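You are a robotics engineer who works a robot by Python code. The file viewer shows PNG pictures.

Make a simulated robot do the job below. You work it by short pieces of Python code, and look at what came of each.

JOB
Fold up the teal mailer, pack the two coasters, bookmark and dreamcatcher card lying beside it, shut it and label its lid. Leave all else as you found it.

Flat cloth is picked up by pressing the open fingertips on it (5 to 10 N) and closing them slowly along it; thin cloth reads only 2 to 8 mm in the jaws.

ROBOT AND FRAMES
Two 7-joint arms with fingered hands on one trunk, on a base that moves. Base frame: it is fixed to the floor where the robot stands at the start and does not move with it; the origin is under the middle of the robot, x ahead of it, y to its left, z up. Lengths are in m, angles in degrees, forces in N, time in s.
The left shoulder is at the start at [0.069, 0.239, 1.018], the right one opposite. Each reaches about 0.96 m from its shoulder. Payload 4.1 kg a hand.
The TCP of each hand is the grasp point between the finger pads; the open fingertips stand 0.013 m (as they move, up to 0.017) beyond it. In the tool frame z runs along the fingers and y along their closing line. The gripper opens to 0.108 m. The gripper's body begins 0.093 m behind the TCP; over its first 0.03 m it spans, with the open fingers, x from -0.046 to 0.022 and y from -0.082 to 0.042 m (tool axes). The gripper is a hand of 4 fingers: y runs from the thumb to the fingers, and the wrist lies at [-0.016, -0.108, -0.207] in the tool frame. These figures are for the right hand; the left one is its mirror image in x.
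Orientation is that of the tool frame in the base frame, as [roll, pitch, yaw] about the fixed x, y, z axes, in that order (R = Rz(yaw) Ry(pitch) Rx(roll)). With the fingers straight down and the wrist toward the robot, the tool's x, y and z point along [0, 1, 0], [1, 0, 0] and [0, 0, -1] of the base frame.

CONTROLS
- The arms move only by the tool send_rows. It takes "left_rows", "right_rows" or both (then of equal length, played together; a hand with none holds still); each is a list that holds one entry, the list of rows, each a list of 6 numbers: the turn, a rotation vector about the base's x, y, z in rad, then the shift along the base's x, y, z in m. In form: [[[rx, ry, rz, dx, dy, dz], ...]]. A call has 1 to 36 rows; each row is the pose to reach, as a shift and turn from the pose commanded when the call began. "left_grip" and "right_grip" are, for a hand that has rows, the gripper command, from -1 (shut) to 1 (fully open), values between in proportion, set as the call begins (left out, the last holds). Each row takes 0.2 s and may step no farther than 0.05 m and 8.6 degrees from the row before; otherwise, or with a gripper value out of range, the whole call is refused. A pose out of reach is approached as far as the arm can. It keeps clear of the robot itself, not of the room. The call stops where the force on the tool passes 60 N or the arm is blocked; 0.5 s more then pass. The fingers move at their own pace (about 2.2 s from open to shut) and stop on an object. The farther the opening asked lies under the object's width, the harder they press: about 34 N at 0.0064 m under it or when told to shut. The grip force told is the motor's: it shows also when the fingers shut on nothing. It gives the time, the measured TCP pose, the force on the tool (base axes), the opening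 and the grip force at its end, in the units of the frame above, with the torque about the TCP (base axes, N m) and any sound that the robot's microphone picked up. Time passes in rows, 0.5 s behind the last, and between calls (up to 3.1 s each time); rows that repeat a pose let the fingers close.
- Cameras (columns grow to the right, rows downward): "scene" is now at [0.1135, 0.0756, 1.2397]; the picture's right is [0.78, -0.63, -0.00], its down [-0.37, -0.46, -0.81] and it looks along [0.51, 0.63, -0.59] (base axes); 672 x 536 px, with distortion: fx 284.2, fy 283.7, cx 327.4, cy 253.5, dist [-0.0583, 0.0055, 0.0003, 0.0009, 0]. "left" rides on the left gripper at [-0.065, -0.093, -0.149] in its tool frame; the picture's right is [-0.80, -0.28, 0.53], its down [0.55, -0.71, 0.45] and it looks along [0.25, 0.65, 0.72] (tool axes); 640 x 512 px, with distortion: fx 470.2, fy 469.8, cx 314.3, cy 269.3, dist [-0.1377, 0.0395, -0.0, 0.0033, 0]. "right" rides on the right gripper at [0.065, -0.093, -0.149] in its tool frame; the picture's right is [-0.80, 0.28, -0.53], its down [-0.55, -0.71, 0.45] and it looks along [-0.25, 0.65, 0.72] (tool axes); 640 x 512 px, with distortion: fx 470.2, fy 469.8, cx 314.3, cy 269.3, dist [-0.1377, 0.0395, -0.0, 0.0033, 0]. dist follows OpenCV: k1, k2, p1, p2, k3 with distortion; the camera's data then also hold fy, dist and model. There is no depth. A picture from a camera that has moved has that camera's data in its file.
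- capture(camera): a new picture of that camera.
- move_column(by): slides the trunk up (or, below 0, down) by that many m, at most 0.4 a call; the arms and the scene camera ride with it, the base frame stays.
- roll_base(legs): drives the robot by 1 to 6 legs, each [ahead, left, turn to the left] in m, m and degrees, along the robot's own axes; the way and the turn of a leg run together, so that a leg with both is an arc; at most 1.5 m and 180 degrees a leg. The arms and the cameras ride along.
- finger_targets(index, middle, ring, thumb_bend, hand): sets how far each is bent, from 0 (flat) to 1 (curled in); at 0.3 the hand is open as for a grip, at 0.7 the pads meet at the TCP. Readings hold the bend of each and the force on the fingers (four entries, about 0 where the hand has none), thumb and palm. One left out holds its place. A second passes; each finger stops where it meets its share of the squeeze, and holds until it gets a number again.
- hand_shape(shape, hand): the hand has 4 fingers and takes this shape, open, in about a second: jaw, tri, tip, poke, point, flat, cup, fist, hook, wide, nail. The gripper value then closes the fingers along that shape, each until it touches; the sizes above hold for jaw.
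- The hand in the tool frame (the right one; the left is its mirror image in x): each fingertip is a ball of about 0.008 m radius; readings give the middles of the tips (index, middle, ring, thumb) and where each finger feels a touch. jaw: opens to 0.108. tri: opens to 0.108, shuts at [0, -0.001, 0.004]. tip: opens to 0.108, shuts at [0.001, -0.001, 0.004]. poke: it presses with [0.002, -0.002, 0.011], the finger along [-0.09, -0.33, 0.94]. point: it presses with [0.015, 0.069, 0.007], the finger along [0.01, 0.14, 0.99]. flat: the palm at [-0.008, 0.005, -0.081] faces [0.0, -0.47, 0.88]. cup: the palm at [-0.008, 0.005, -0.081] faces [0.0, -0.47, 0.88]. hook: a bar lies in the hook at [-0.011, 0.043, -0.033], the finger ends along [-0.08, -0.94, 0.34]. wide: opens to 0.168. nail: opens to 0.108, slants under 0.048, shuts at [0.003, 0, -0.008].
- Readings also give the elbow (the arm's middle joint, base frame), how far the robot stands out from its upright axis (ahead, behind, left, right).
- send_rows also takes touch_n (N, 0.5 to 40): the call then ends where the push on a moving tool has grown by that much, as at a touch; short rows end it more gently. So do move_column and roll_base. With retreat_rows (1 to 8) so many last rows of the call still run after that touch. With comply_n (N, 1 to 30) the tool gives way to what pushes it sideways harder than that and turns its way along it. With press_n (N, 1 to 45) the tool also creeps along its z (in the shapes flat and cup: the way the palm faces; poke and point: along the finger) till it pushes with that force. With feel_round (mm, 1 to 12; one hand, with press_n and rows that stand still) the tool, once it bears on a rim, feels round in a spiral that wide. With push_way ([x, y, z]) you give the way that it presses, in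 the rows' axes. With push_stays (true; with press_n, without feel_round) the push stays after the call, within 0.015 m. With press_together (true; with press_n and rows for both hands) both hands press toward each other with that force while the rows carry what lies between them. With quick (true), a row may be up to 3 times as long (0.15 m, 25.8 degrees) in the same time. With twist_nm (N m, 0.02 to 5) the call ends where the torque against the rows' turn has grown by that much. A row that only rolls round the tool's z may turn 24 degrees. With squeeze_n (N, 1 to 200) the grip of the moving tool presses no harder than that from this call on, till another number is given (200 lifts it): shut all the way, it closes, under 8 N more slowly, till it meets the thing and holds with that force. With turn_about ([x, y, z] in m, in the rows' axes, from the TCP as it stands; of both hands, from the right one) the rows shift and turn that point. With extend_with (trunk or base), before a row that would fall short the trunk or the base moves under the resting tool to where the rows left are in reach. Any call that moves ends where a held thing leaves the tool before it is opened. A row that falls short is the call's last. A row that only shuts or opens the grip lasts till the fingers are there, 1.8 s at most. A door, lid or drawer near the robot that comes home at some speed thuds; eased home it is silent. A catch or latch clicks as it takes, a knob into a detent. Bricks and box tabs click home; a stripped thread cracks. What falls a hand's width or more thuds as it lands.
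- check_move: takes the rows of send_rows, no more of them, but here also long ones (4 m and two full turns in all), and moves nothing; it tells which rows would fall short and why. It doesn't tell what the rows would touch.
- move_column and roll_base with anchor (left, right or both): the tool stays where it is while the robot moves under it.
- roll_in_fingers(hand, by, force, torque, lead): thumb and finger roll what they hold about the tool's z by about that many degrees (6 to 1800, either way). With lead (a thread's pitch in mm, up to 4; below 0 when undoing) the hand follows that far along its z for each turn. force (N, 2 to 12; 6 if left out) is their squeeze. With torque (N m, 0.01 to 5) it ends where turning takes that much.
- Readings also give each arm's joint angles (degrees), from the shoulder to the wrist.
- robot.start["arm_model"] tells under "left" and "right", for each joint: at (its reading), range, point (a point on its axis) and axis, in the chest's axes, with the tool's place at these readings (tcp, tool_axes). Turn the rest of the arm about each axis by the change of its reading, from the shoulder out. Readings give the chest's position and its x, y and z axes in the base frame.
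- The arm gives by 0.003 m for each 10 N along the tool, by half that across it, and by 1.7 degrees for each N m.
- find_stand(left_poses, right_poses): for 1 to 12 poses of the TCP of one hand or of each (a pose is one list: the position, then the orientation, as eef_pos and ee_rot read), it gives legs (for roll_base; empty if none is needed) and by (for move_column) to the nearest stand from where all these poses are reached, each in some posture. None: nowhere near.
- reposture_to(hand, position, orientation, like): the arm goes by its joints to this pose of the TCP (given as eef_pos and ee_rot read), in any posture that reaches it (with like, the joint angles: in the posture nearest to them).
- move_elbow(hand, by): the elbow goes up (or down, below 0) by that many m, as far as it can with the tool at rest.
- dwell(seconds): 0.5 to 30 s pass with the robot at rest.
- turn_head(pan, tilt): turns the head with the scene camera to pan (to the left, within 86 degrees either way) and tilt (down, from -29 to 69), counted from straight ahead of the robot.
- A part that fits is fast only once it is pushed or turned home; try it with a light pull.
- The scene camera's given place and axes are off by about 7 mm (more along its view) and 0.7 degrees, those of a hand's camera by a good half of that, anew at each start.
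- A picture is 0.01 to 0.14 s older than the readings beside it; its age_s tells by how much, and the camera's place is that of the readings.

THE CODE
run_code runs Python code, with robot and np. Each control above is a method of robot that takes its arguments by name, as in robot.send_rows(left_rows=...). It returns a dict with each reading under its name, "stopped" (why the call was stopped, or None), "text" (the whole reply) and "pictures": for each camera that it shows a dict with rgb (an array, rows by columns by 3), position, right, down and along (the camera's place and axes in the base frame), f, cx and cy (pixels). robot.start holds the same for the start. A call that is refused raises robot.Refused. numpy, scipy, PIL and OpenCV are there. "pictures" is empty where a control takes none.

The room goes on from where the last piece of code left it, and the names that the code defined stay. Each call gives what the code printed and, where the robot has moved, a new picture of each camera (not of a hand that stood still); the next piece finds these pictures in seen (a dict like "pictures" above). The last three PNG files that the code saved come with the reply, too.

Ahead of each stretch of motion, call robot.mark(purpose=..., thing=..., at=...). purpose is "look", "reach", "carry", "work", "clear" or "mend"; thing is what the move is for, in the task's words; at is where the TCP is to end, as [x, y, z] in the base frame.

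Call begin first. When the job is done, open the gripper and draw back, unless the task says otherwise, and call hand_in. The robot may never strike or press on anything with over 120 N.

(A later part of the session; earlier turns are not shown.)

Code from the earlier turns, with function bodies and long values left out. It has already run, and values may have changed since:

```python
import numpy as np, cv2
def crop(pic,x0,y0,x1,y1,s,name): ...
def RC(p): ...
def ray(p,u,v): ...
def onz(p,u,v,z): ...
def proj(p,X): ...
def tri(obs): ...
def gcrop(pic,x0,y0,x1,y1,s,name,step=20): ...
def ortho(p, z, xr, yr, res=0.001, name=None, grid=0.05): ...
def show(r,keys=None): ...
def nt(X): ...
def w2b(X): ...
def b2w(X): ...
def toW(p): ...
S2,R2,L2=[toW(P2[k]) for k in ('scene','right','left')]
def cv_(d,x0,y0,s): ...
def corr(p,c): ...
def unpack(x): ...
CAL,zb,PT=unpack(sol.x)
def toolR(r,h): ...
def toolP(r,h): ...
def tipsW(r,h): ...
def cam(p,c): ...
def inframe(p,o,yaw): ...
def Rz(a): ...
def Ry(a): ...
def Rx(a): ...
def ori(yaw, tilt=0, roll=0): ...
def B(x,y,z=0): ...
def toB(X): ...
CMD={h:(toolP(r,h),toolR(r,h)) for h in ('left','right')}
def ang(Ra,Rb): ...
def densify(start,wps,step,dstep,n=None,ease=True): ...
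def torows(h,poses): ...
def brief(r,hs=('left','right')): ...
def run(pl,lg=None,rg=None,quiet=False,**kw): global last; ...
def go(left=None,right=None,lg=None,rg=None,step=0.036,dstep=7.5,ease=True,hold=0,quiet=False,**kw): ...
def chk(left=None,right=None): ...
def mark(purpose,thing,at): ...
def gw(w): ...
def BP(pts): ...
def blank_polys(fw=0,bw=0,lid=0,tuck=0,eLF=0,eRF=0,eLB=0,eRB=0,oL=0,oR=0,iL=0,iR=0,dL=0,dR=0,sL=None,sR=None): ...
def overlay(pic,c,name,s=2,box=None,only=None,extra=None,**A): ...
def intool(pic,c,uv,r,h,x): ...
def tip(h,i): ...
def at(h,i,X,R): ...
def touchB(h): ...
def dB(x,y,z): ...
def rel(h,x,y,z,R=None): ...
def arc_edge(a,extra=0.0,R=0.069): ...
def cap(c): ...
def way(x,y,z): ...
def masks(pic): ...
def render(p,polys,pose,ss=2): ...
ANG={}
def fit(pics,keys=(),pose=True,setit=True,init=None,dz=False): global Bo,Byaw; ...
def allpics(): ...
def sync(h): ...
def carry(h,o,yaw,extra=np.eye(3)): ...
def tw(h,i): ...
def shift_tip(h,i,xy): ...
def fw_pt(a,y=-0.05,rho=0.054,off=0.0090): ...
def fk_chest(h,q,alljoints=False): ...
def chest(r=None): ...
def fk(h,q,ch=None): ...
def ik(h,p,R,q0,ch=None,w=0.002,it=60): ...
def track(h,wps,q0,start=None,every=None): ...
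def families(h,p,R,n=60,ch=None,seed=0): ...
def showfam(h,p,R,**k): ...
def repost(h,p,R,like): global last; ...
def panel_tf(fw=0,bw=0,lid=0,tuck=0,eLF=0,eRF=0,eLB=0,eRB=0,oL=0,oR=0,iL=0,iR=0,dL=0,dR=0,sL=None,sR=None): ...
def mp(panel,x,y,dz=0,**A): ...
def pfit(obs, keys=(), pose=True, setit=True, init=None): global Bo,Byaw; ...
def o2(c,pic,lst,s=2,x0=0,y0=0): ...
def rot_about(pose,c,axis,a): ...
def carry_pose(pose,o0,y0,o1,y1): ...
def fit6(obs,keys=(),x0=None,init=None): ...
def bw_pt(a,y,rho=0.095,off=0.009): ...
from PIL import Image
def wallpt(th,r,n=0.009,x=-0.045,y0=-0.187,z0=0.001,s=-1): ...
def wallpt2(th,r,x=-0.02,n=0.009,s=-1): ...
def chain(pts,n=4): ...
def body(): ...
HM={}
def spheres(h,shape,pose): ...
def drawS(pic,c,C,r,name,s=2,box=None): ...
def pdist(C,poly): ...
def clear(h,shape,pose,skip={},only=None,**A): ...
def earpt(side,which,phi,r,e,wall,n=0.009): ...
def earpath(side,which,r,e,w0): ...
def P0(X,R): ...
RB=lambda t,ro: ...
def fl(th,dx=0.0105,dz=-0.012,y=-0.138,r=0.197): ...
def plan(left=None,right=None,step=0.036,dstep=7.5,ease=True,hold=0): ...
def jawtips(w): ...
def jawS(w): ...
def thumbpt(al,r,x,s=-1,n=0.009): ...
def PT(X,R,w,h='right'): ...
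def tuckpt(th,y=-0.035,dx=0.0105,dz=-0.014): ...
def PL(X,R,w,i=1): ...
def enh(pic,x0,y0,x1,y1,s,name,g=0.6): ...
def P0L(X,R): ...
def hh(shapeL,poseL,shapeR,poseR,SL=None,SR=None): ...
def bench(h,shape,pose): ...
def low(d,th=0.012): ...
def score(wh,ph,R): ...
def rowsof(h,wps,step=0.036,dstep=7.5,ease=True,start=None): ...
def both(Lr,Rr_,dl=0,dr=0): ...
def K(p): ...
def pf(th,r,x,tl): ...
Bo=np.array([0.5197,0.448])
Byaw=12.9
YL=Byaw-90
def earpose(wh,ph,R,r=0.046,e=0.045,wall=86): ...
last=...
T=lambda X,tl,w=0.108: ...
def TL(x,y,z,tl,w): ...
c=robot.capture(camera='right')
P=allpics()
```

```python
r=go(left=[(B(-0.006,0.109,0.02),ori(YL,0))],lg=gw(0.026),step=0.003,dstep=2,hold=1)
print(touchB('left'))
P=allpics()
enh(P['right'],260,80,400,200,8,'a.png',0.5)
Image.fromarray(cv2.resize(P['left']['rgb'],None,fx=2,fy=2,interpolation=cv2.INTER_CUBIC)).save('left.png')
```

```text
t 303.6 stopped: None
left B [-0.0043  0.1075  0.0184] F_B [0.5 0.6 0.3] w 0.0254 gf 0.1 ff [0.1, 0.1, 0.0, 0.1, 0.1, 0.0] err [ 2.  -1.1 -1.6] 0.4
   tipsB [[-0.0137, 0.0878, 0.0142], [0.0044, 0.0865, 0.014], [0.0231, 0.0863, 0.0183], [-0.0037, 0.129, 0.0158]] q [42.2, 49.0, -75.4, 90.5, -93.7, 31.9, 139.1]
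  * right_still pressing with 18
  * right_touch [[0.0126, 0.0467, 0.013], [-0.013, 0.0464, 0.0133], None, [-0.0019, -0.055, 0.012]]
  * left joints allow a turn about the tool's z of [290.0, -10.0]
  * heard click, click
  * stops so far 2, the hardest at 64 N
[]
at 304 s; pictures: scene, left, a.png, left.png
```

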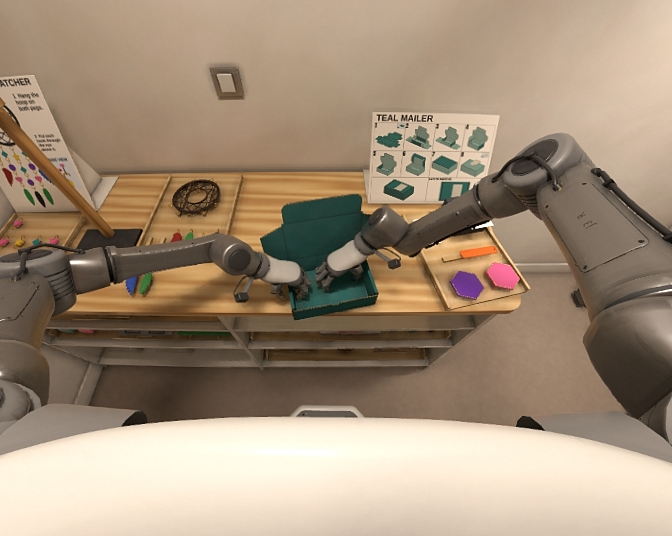

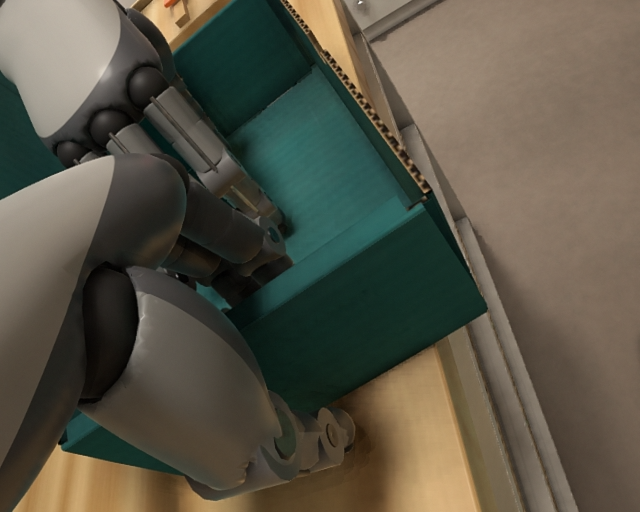

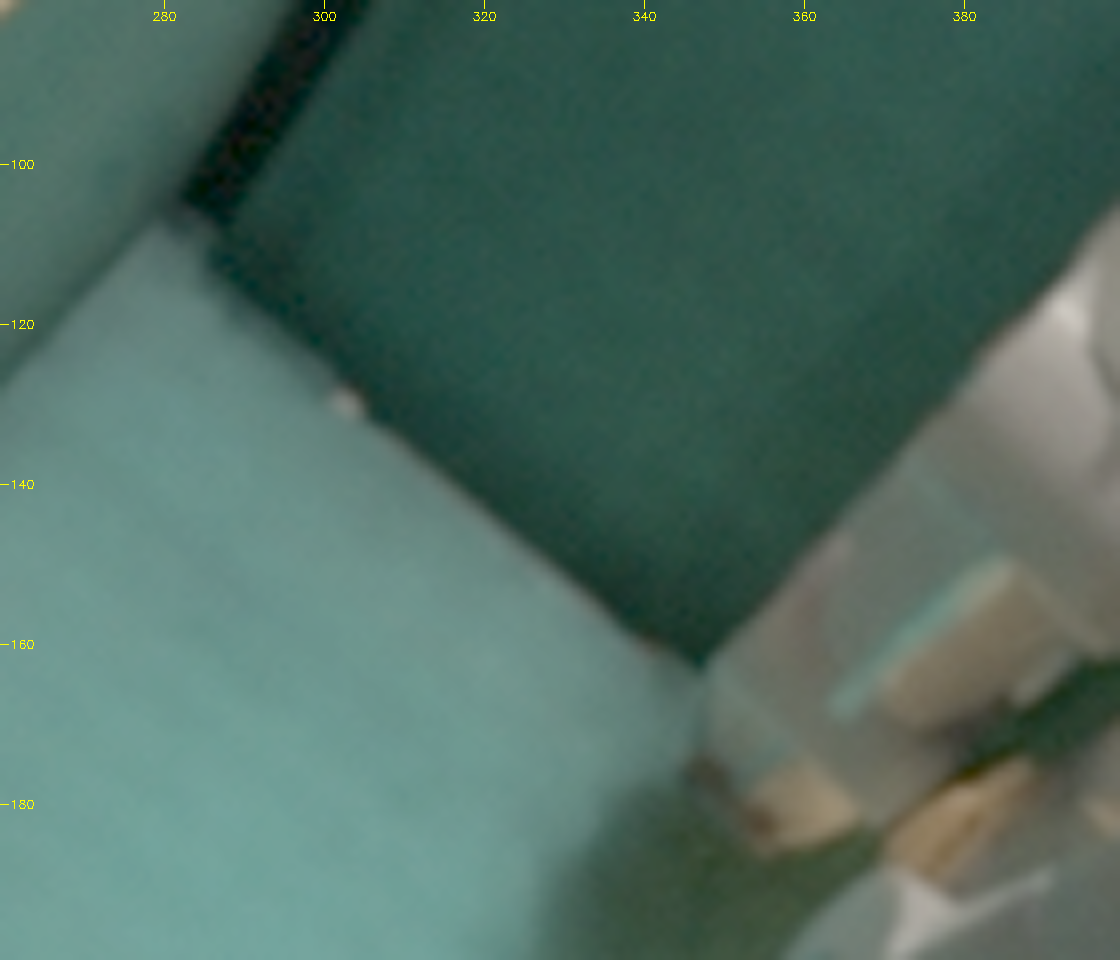

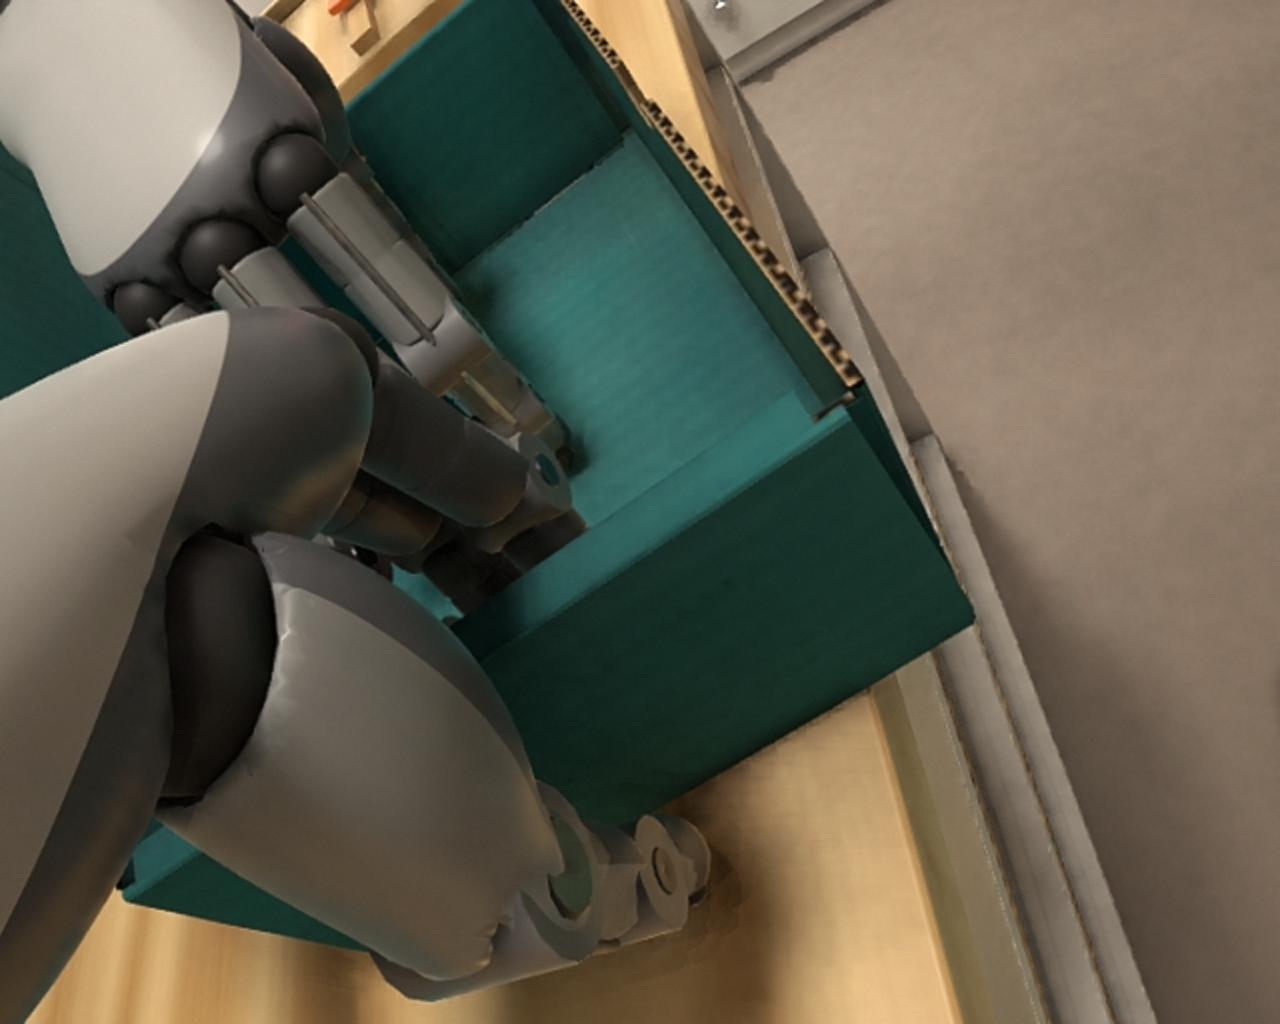

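```python
ANG.update(oL=90,iL=180,sL=90,eLF=90,eLB=90,oR=90,iR=180,sR=90)
def jawS(w):
    T=jawtips(w); u=w/0.108; S=[]
    for t,mz in zip(T[:3],(-0.0895,-0.092,-0.096)):
        S+=chain([(*t,0.008),(t[0],t[1]+0.004+0.016*(1-u),t[2]-0.018+0.005*(1-u),0.0095),(t[0],0.044+0.022*u,mz+0.055-0.008*u,0.0115),(t[0],0.033,mz,0.011)])
    t=T[3]; S+=chain([(*t,0.008),(t[0],-0.022-0.036*u,-0.022,0.011),(-0.002,-0.03-0.018*u,-0.05,0.015),(0,-0.032,-0.09,0.023)])
    return np.array(S+body())
sync('right')
o0=Bo.copy();y0=Byaw; o1=np.array([0.56,0.45]);y1=0.0
Bo,Byaw=o1.copy(),y1
wait=PT(B(0.10,0.215,0.155),ori(0,0,-65),0.108,'left')
mid=(B(0.03,0.225,0.15),ori(-45,0,-25))
Bo,Byaw=o0.copy(),y0
up=(B(-0.006,0.11,0.1),ori(YL,0))
Lr=rowsof('left',[(B(-0.006,0.109,0.06),ori(YL,0)),up,mid,wait],0.04)
nK=8; ss=(1-np.cos(np.pi*np.arange(1,nK+1)/nK))/2
boxp=[(o0+(o1-o0)*s,y0+(y1-y0)*s) for s in ss]
hp=(CMD['right'][0]+[0,0,0.0033],CMD['right'][1])
Rr_=[carry_pose(hp,o0,y0,o,y) for o,y in boxp]
dr=4; pl=both(Lr,Rr_,dr=dr)
for i,(a,b) in enumerate(zip(pl['left'],pl['right'])):
    Bo,Byaw=(o0,y0) if i<dr else boxp[min(i-dr,nK-1)]
    HM['j']=jawS(min(0.108,0.026+0.01*i))
    print(i,a[0].round(3),low(clear('left','j',a),0.025))
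Bo,Byaw=o0.copy(),y0
q=track('left',[up,mid,wait],last['left_joint angles'],start=CMD['left'])
print(robot.check_move(left_rows=[torows('left',pl['left'])],right_rows=[torows('right',pl['right'])])['text'])
```

```text
0 [0.49  0.553 0.839] {'base': (0.0219, 0), 'eFL': (0.0107, 36), 'eBL': (0.0139, 36), 'oL': (0.0085, 36), 'iL': (0.0095, 12)}
1 [0.489 0.553 0.88 ] {'eFL': (0.0206, 36), 'eBL': (0.0216, 24), 'oL': (0.0137, 36), 'iL': (0.0143, 0)}
2 [0.49  0.556 0.907] {}
3 [0.501 0.574 0.921] {'lid': (0.0182, 60), 'tuck': (0.02, 60), 'dL': (0.0159, 60)}
4 [0.519 0.603 0.932] {'lid': (-0.0058, 31), 'tuck': (0.0177, 34), 'dL': (-0.0084, 34)}
5 [0.542 0.634 0.94 ] {'lid': (0.0137, 7), 'dL': (-0.0086, 12)}
6 [0.565 0.661 0.946] {'dL': (-0.0019, 0)}
7 [0.586 0.674 0.95 ] {'dL': (0.0156, 0)}
8 [0.603 0.675 0.952] {}
9 [0.62  0.675 0.955] {}
10 [0.636 0.675 0.957] {}
11 [0.652 0.674 0.959] {}
12 [0.668 0.673 0.96 ] {}
13 [0.683 0.671 0.961] {}
14 [0.699 0.669 0.962] {}
15 [0.714 0.666 0.963] {}
16 [0.721 0.664 0.963] {}
[-0.006  0.11   0.1  ] [ 48.  55. -74. 101. -95.  36. 149.] err 0.0000 elbow [0.34 0.95 1.21] wrist [0.48 0.66 1.11]
[0.119 0.206 0.15 ] [ 42.  61. -62.  79. -59.  45. 143.] err 0.0000 elbow [0.31 0.98 1.22] wrist [0.59 0.82 1.13]
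[0.245 0.166 0.162] [ 31.  45. -46.  61. -32.  33. 153.] err 0.0000 elbow [0.29 0.92 1.12] wrist [0.61 0.86 1.04]
every row is in reach
left fingertips at the last pose, as now bent (base frame): [[0.434, 0.89, 0.969], [0.432, 0.897, 0.953], [0.428, 0.908, 0.938], [0.394, 0.879, 0.961]]
right fingertips at the last pose, as now bent (base frame): [[0.335, 0.633, 0.807], [0.349, 0.644, 0.808], [0.365, 0.653, 0.812], [0.389, 0.556, 0.807]]
at 304 s; pictures: scene
```

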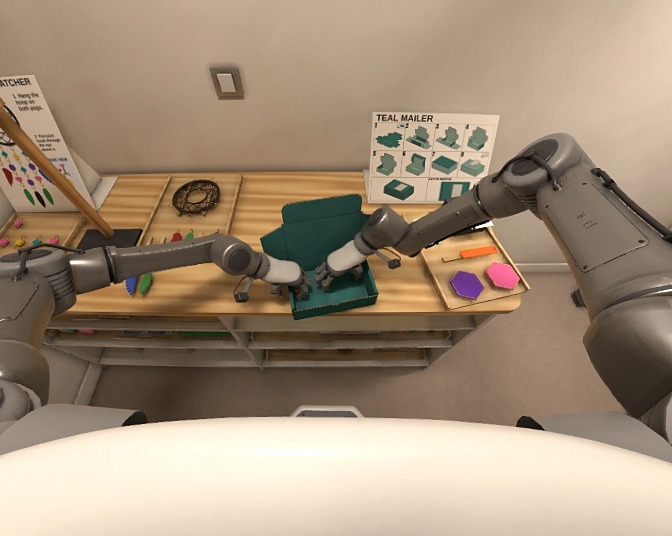

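```python
out1=(B(-0.012,0.20,0.115),ori(YL+15,0,-8))
Bo,Byaw=o1.copy(),y1
mid=(B(0.03,0.265,0.145),ori(-35,0,-32))
wait=PT(B(0.10,0.225,0.155),ori(0,0,-60),0.108,'left')
sweep=[PT(B(*X),ori(0,0,-60),0.108,'left') for X in [(0.095,0.155,0.15),(0.03,0.11,0.15),(0.065,0.055,0.15)]]+[(B(0.08,0.06,0.15),ori(0,0,-60))]
Bo,Byaw=o0.copy(),y0
Lr=rowsof('left',[(B(-0.006,0.109,0.06),ori(YL,0)),up,out1,mid,wait],0.04)
pl=both(Lr,Rr_,dr=dr)
for i,(a,b) in enumerate(zip(pl['left'],pl['right'])):
    Bo,Byaw=(o0,y0) if i<dr else boxp[min(i-dr,nK-1)]
    HM['j']=jawS(min(0.108,0.026+0.01*i))
    d=low(clear('left','j',a),0.025)
    if d: print(i,a[0].round(3),d)
Bo,Byaw=o0.copy(),y0
q=track('left',[up,out1,mid,wait]+sweep,last['left_joint angles'],start=CMD['left'])
chk(left=[up,out1,mid,wait]+sweep)
```

```text
0 [0.49  0.553 0.839] {'base': (0.0215, 0), 'eFL': (0.0107, 36), 'eBL': (0.0139, 36), 'oL': (0.0085, 36), 'iL': (0.0095, 12)}
1 [0.489 0.553 0.879] {'eFL': (0.0202, 36), 'eBL': (0.0214, 24), 'oL': (0.0136, 36), 'iL': (0.0143, 12)}
2 [0.488 0.559 0.904] {'iL': (0.0234, 12)}
3 [0.474 0.598 0.91 ] {'oL': (0.0219, 12), 'iL': (0.0244, 12)}
5 [0.471 0.661 0.921] {'dL': (0.0218, 31)}
[-0.006  0.11   0.1  ] [ 48.  55. -74. 101. -95.  36. 149.] err 0.0000 elbow [0.34 0.95 1.21] wrist [0.48 0.66 1.11]
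[-0.012  0.2    0.115] [ 40.  68. -71. 105. -86.  32. 151.] err 0.0000 elbow [0.27 1.01 1.24] wrist [0.45 0.76 1.12]
[0.128 0.245 0.145] [ 37.  63. -60.  77. -51.  44. 143.] err 0.0000 elbow [0.28 1.   1.21] wrist [0.57 0.88 1.11]
[0.247 0.175 0.162] [ 33.  48. -50.  64. -33.  30. 155.] err 0.0000 elbow [0.3  0.93 1.13] wrist [0.61 0.86 1.05]
[0.226 0.108 0.157] [ 35.  45. -54.  69. -37.  21. 160.] err 0.0000 elbow [0.31 0.92 1.13] wrist [0.61 0.79 1.05]
[0.153 0.079 0.157] [ 32.  49. -59.  84. -41.   8. 166.] err 0.0000 elbow [0.28 0.94 1.13] wrist [0.54 0.75 1.05]
[0.175 0.017 0.157] [ 39.  43. -65.  78. -41.   6. 169.] err 0.0000 elbow [0.33 0.9  1.13] wrist [0.58 0.69 1.05]
[0.131 0.034 0.15 ] [ 35.  47. -66.  86. -43.   1. 169.] err 0.0000 elbow [0.3  0.92 1.13] wrist [0.53 0.7  1.04]
every row is in reach
left fingertips at the last pose, as now bent (base frame): [[0.419, 0.716, 0.956], [0.416, 0.725, 0.941], [0.411, 0.736, 0.927], [0.378, 0.705, 0.948]]
at 304 s; pictures: scene
```

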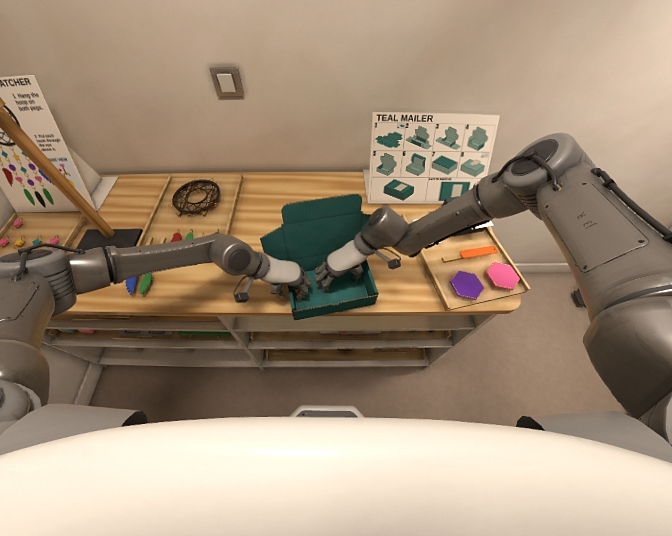

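```python
mark('carry','teal mailer (square on the bench)',Rr_[-1][0])
r=run(pl,quiet=True)
Bo,Byaw=o1.copy(),y1;YL=Byaw-90;YR=Byaw+90
brief(r)
P=allpics()
overlay(P['right'],'right','right.png',2,**ANG)
overlay(P['left'],'left','left.png',2,**ANG)
overlay(P['scene'],'scene','scene.png',4,box=(230,150,550,330),**ANG)
```

```text
t 307.6 stopped: None
left B [0.1625 0.2239 0.1609] F_B [-0.7 -0.1 -0.3] w 0.026 gf 0.1 ff [0.1, 0.0, 0.0, 0.0, 0.0, 0.1] err [ 1.5  0.2 -1.4] 0.5
   tipsB [[0.1822, 0.2156, 0.1669], [0.1835, 0.2244, 0.1511], [0.1837, 0.2376, 0.1371], [0.141, 0.2219, 0.159]] q [33.4, 48.8, -51.2, 65.0, -31.3, 28.7, 154.1]
right B [ 0.0016 -0.0364  0.0151] F_B [-3.7  1.2 11. ] w 0.0766 gf 0.4 ff [0.3, 3.0, 0.0, 0.0, 6.7, 0.1] err [-2.5 -0.3  1.7] 0.2
   tipsB [[-0.0102, 0.0098, 0.0106], [0.0076, 0.0116, 0.0119], [0.0261, 0.0131, 0.0154], [0.0102, -0.0811, 0.0122]] q [74.6, 32.5, -125.5, 79.8, 2.6, 16.4, 62.7]
  * right_touch [None, [-0.0131, 0.0468, 0.0117], None, [-0.0008, -0.0511, 0.0121]]
  * left joints allow a turn about the tool's z of [50.0, -50.0]
  * right joints allow a turn about the tool's z of [190.0, -280.0]
  * stops so far 2, the hardest at 64 N
at 308 s; pictures: scene, right, left, right.png, left.png, scene.png
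```

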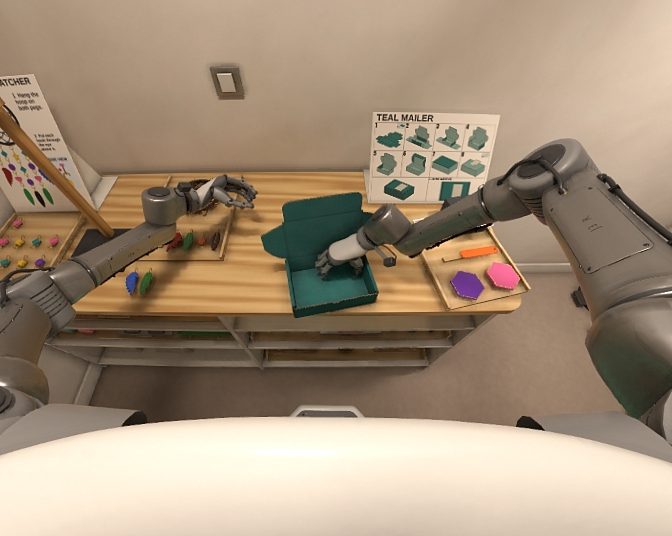

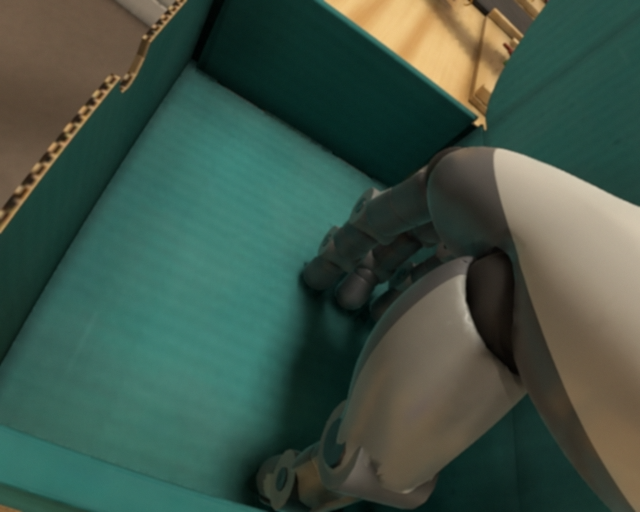

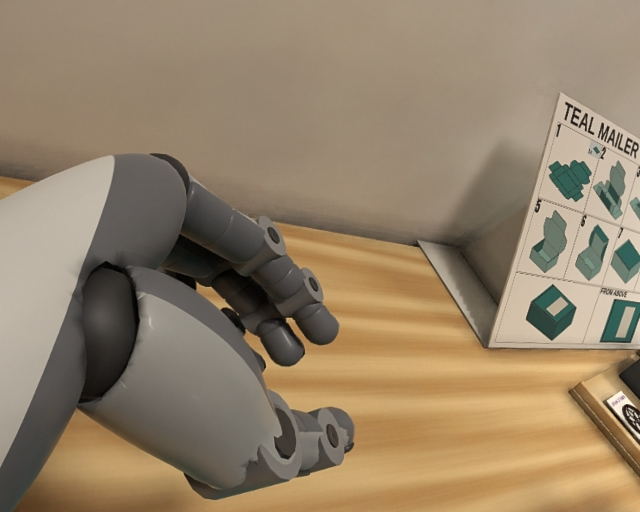

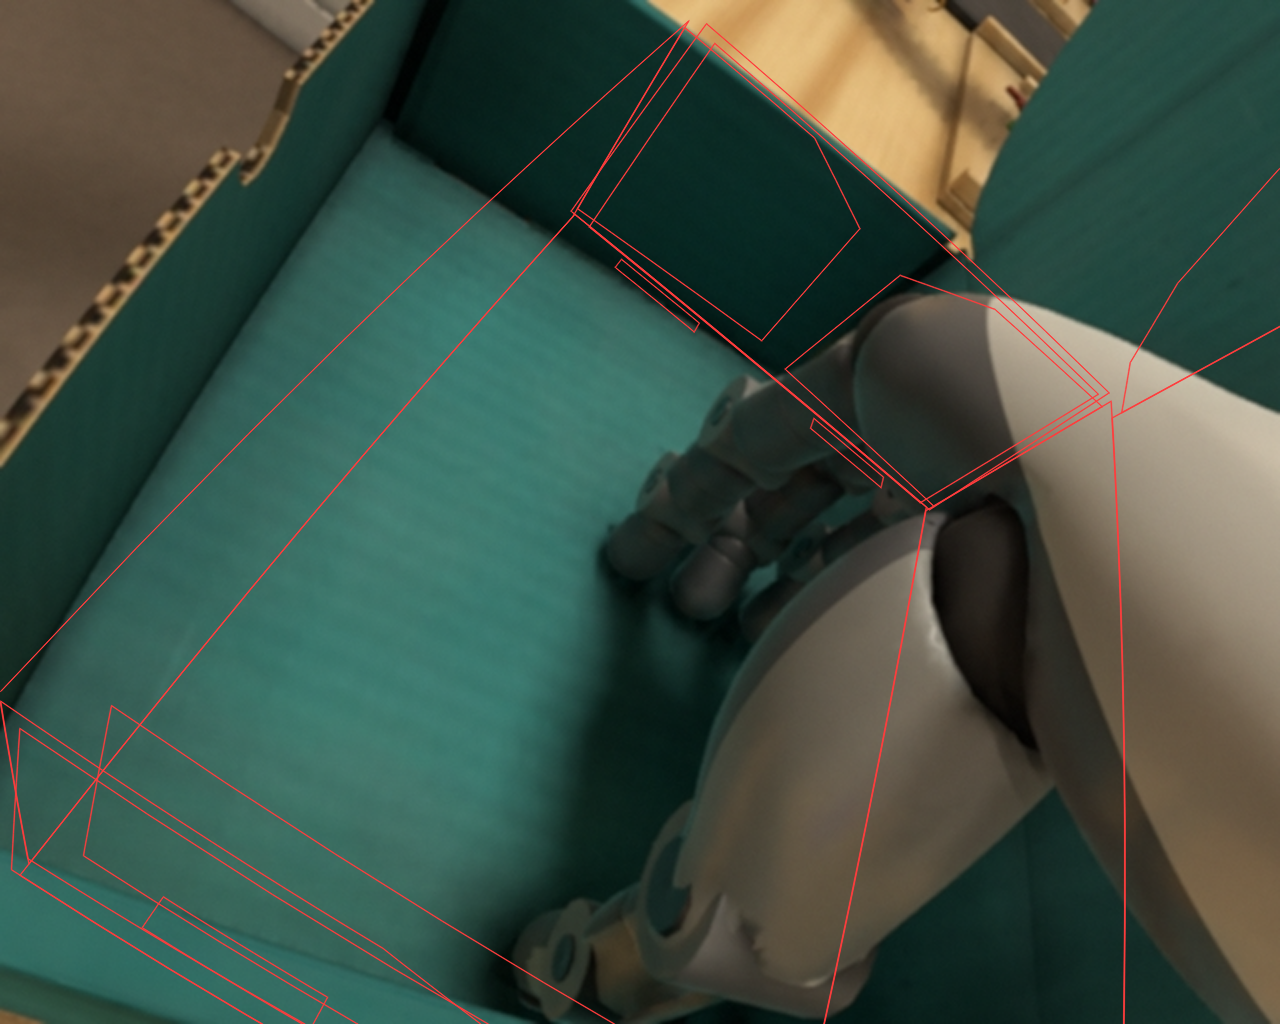

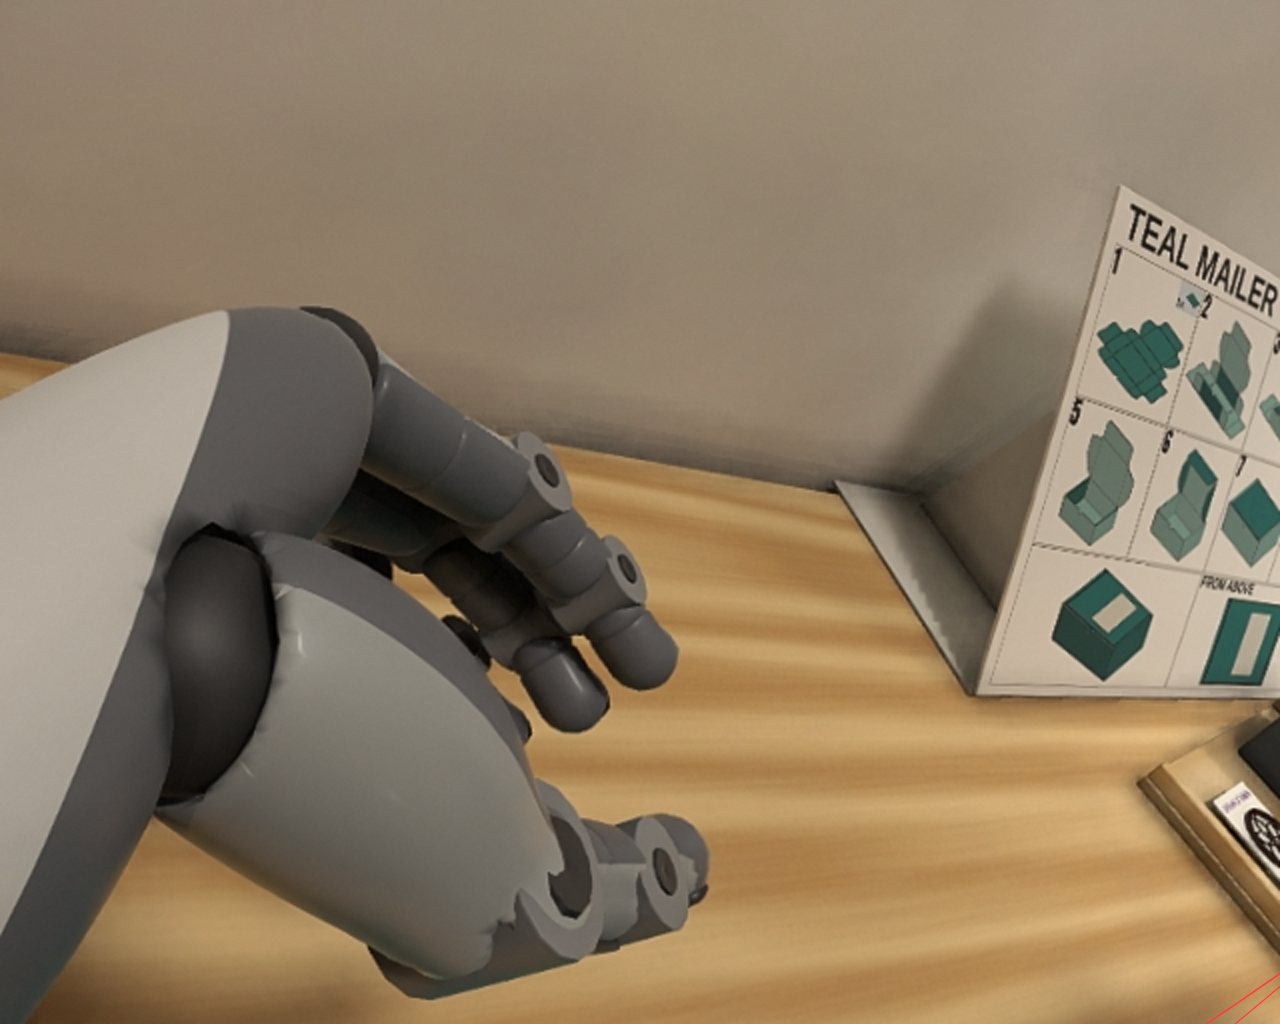

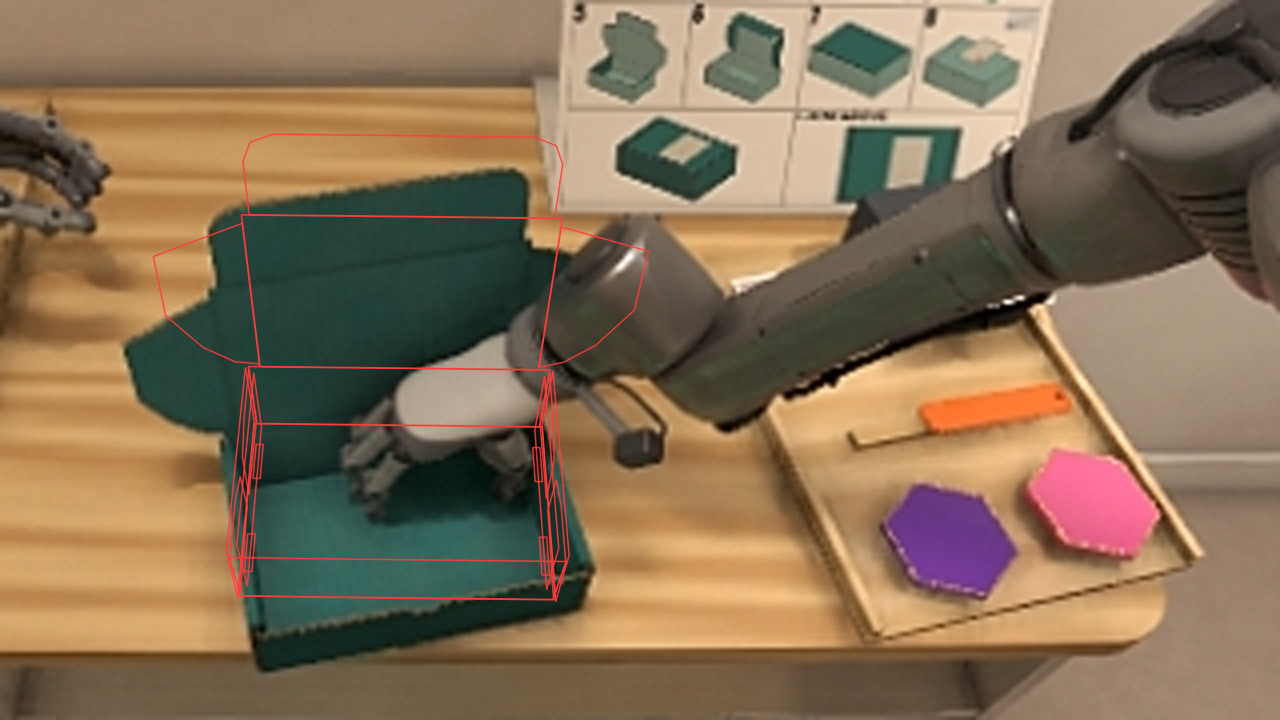

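```python
Bo=np.array([0.526,0.448]);Byaw=12.0
obs=o2('right',P['right'],[('base',(-.0735,.1045,.001),(388,130)),('base',((-.0735,-.1,.001),(-.0735,.1,.001)),(20,700)),('base',((-.0735,-.1,.001),(-.0735,.1,.001)),(250,320)),('base',((-.07,.1045,.001),(.07,.1045,.001)),(700,330)),('fw',((-.1435,-.1),(-.1435,.1)),(10,440)),('fw',((-.1435,-.1),(-.1435,.1)),(355,10)),('oL',(.076,.1835),(958,238)),('sR',((-.07,-.19,-.001),(.07,-.19,-.001)),(10,853)),('sR',((-.07,-.19,-.001),(.07,-.19,-.001)),(500,1015))])
obs+=o2('scene',P['scene'],[('base',(-.0745,.113),(260,671)),('base',(-.0745,-.113),(584,607)),('dL',(.263,.1625),(124,350)),('lid',(.29,-.1025),(530,240)),('lid',(.29,.1025),(213,292))],4,230,150)
pfit(obs,('fw','lid','dL'))
YL=Byaw-90;YR=Byaw+90
a=ortho(corr(S2,CAL['scene']),0.812,(0.40,0.95),(-0.2,0.3),0.0008)
b=ortho(cam(P['scene'],'scene'),0.812,(0.40,0.95),(-0.2,0.3),0.0008)
Image.fromarray(np.hstack([a,b])).save('a.png')
```

```text
pfit [ 0.5253  0.446  12.6641] {'fw': (85.4, 0.8), 'lid': (-0.0, 0.7), 'dL': (11.9, 2.6)} res [-2.4  0.4  1.6  1.2  1.  -0.  -0.2  0.2  1.4 -0.5 -0.3 -1.3 -1.4 -1.6  0.5 -0.6  1.4  1.2  0.4 -0.1 -0.1 -0.1 -2.  -0.3 -1.9  0.4 -0.8  0.2]
at 308 s; pictures: a.png
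```

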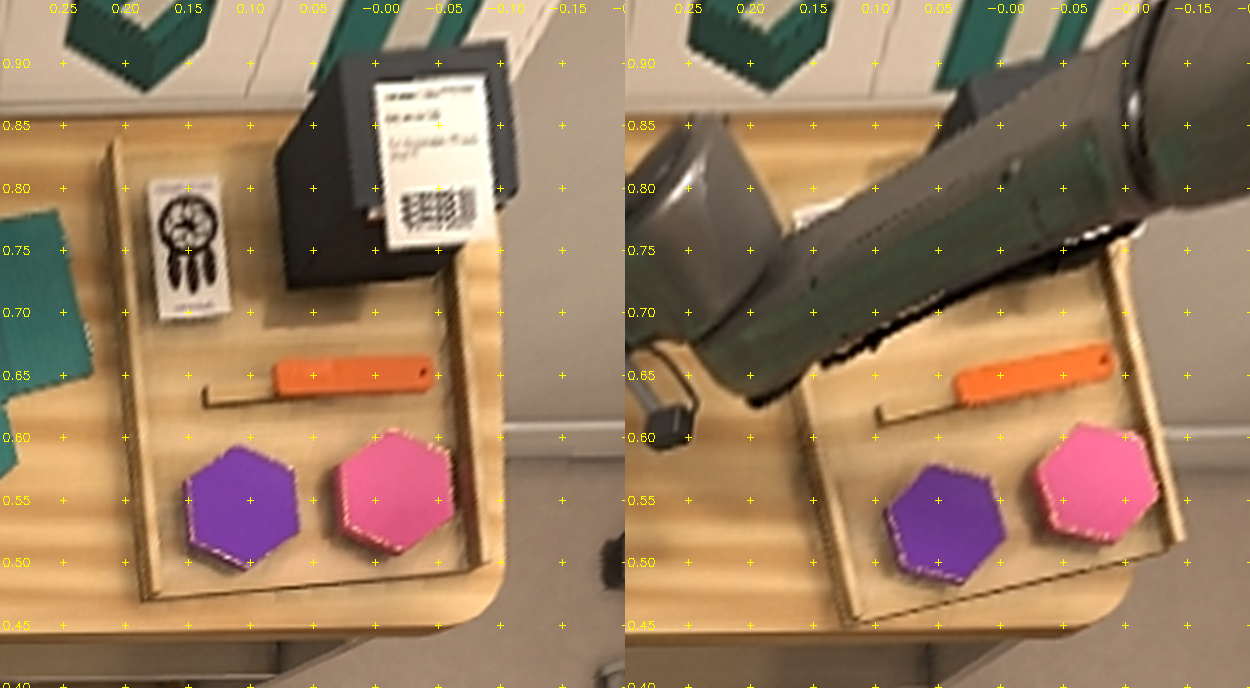

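```python
sync('right')
hovT=(np.array([0.585,0.150,0.885]),ori(103,0))
wps=[(CMD['right'][0]+dB(-0.012,0.004,0.03),ori(93,0),0.03),(B(-0.005,-0.04,0.102),ori(98,0)),(B(-0.01,-0.17,0.11),ori(101,0)),hovT]
rows=rowsof('right',wps,0.038)
for i,a in enumerate(rows):
    HM['j']=jawS(max(0.03,0.077-0.01*i)); d=low(clear('right','j',a),0.015)
    if d: print(i,toB(a[0]).round(3),d)
mark('mend','goods tray (set it back)',hovT[0])
r=run({'right':rows},rg=gw(0.03))
P=allpics()
for c in ('right','scene'): Image.fromarray(cv2.resize(P[c]['rgb'],None,fx=2,fy=2,interpolation=cv2.INTER_CUBIC)).save(c+'.png')
```

```text
0 [ 0.024 -0.038  0.024] {'base': (0.007, 12), 'bw': (0.0044, 31), 'lid': (0.0038, 60), 'eBR': (0.0134, 39), 'iR': (0.0089, 39)}
t 308.6 stopped: stopped in row 3 (right hand): the held thing left the tool; the commanded pose is now the measured one
right B [ 0.0219 -0.0374  0.0283] F_B [-0.4 -0.2 -0.3] w 0.0359 gf 0.0 ff [0.0, 0.0, 0.1, 0.1, 0.0, 0.0] err [-0.1 -0.  -0.1] 0.0
   tipsB [[0.0165, -0.0125, 0.0244], [0.0367, -0.0096, 0.0249], [0.0548, -0.0102, 0.0288], [0.019, -0.0628, 0.0248]] q [76.4, 34.0, -125.8, 84.1, 2.1, 14.0, 64.1]
  * right joints allow a turn about the tool's z of [180.0, -290.0]
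  * stops so far 2, the hardest at 64 N
  * stopped in row 3 (right hand) the held thing left the tool; the commanded pose is now the measured one
at 309 s; pictures: scene, right, right.png, scene.png
```

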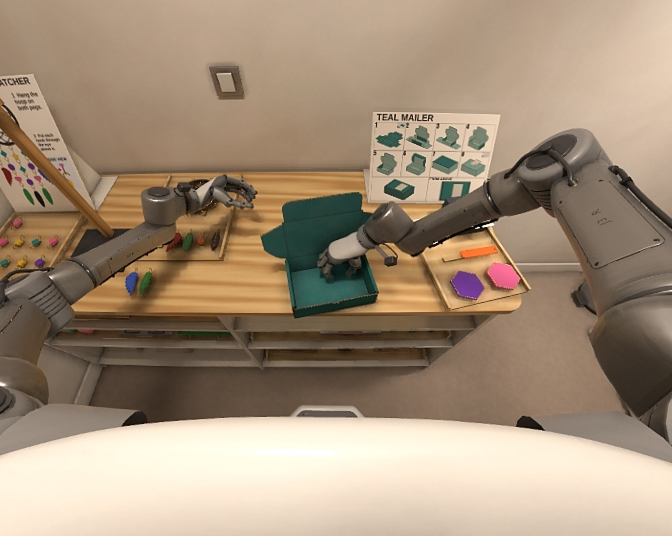

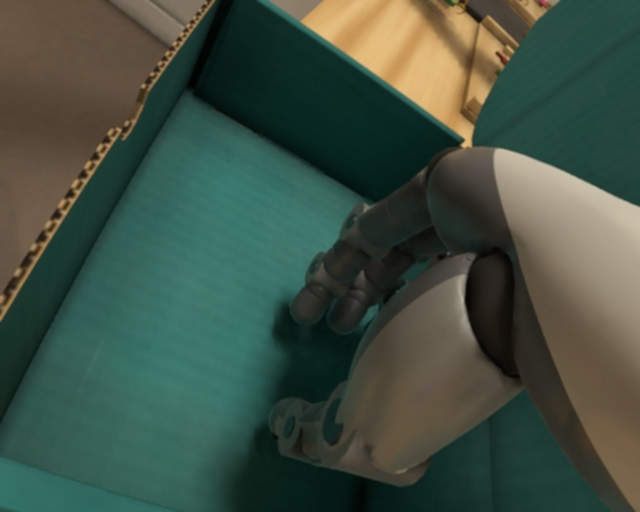

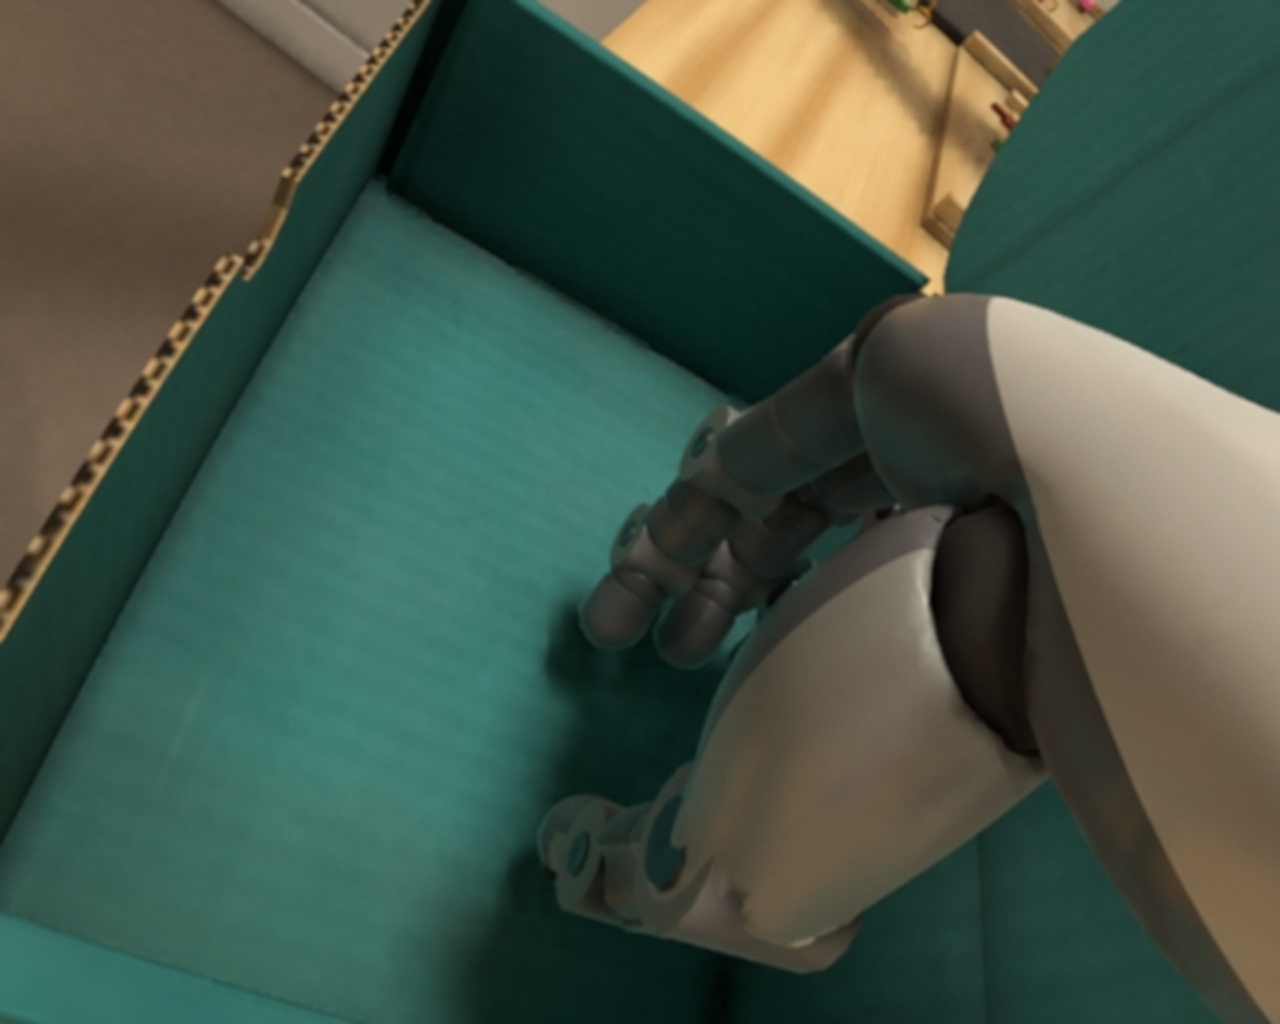

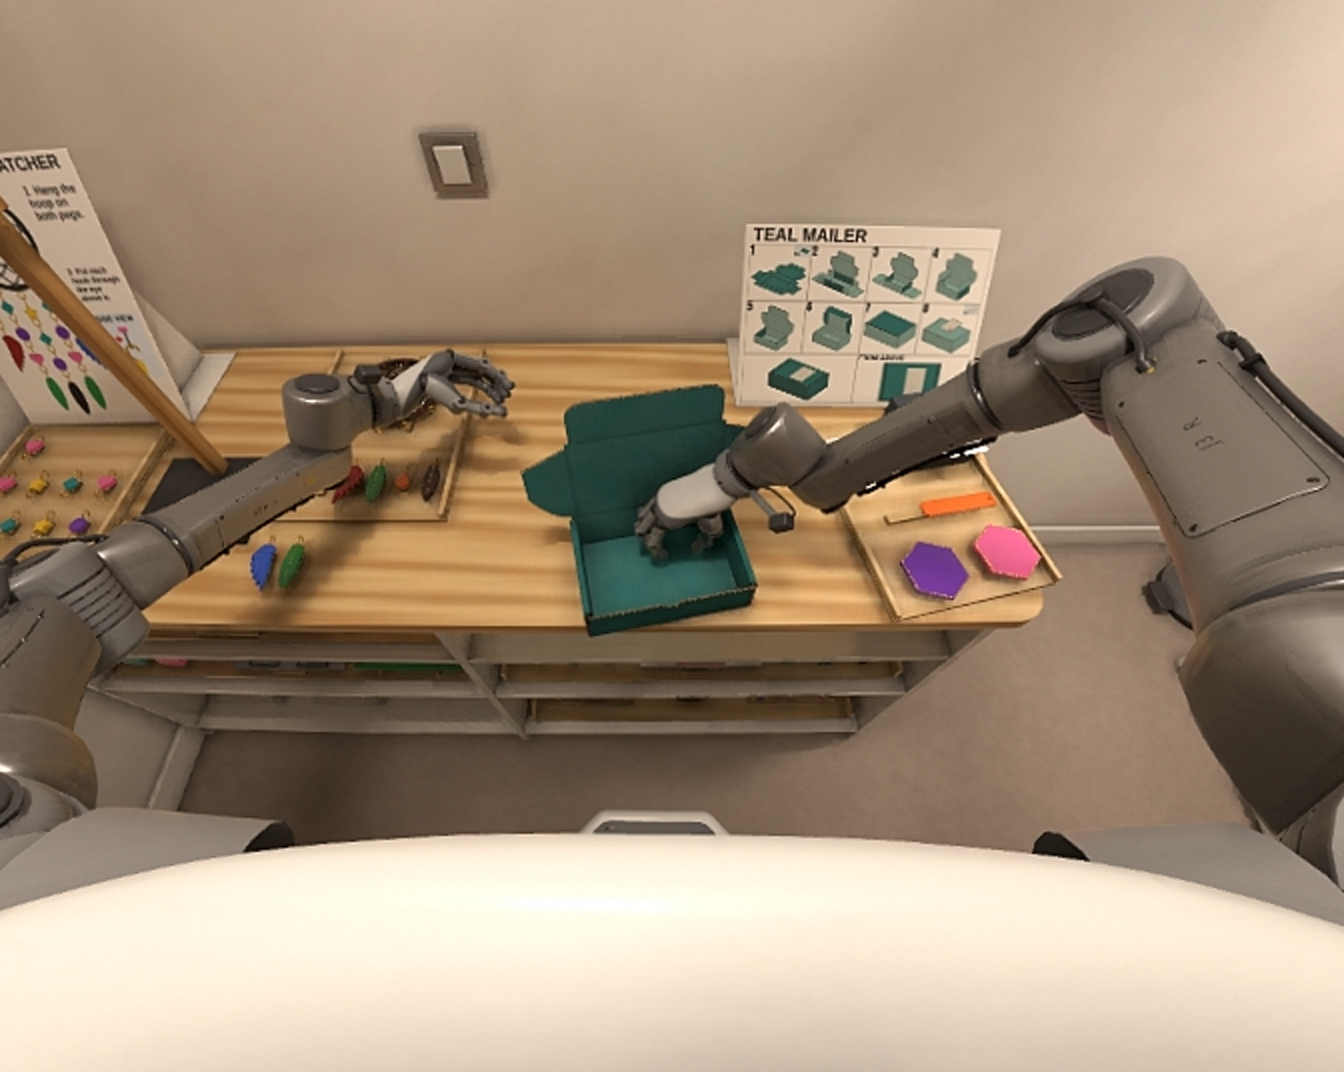

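```python
r=go(right=wps[1:],step=0.038)
P=allpics()
for c in ('right','scene'): Image.fromarray(cv2.resize(P[c]['rgb'],None,fx=2,fy=2,interpolation=cv2.INTER_CUBIC)).save(c+'.png')
```

```text
t 311.9 stopped: None
right B [-0.006  -0.3009  0.0853] F_B [ 0.4 -0.4  0.9] w 0.0309 gf 0.1 ff [0.1, 0.1, 0.0, 0.0, 0.0, 0.1] err [0.4 1.1 0.5] 0.3
   tipsB [[-0.0141, -0.2788, 0.0812], [0.0045, -0.2778, 0.081], [0.0222, -0.2781, 0.0852], [-0.0053, -0.3241, 0.0816]] q [75.1, 57.2, -126.9, 74.0, -8.6, 45.9, 50.5]
  * right joints allow a turn about the tool's z of [210.0, -250.0]
  * stops so far 2, the hardest at 64 N
at 312 s; pictures: scene, right, right.png, scene.png
```

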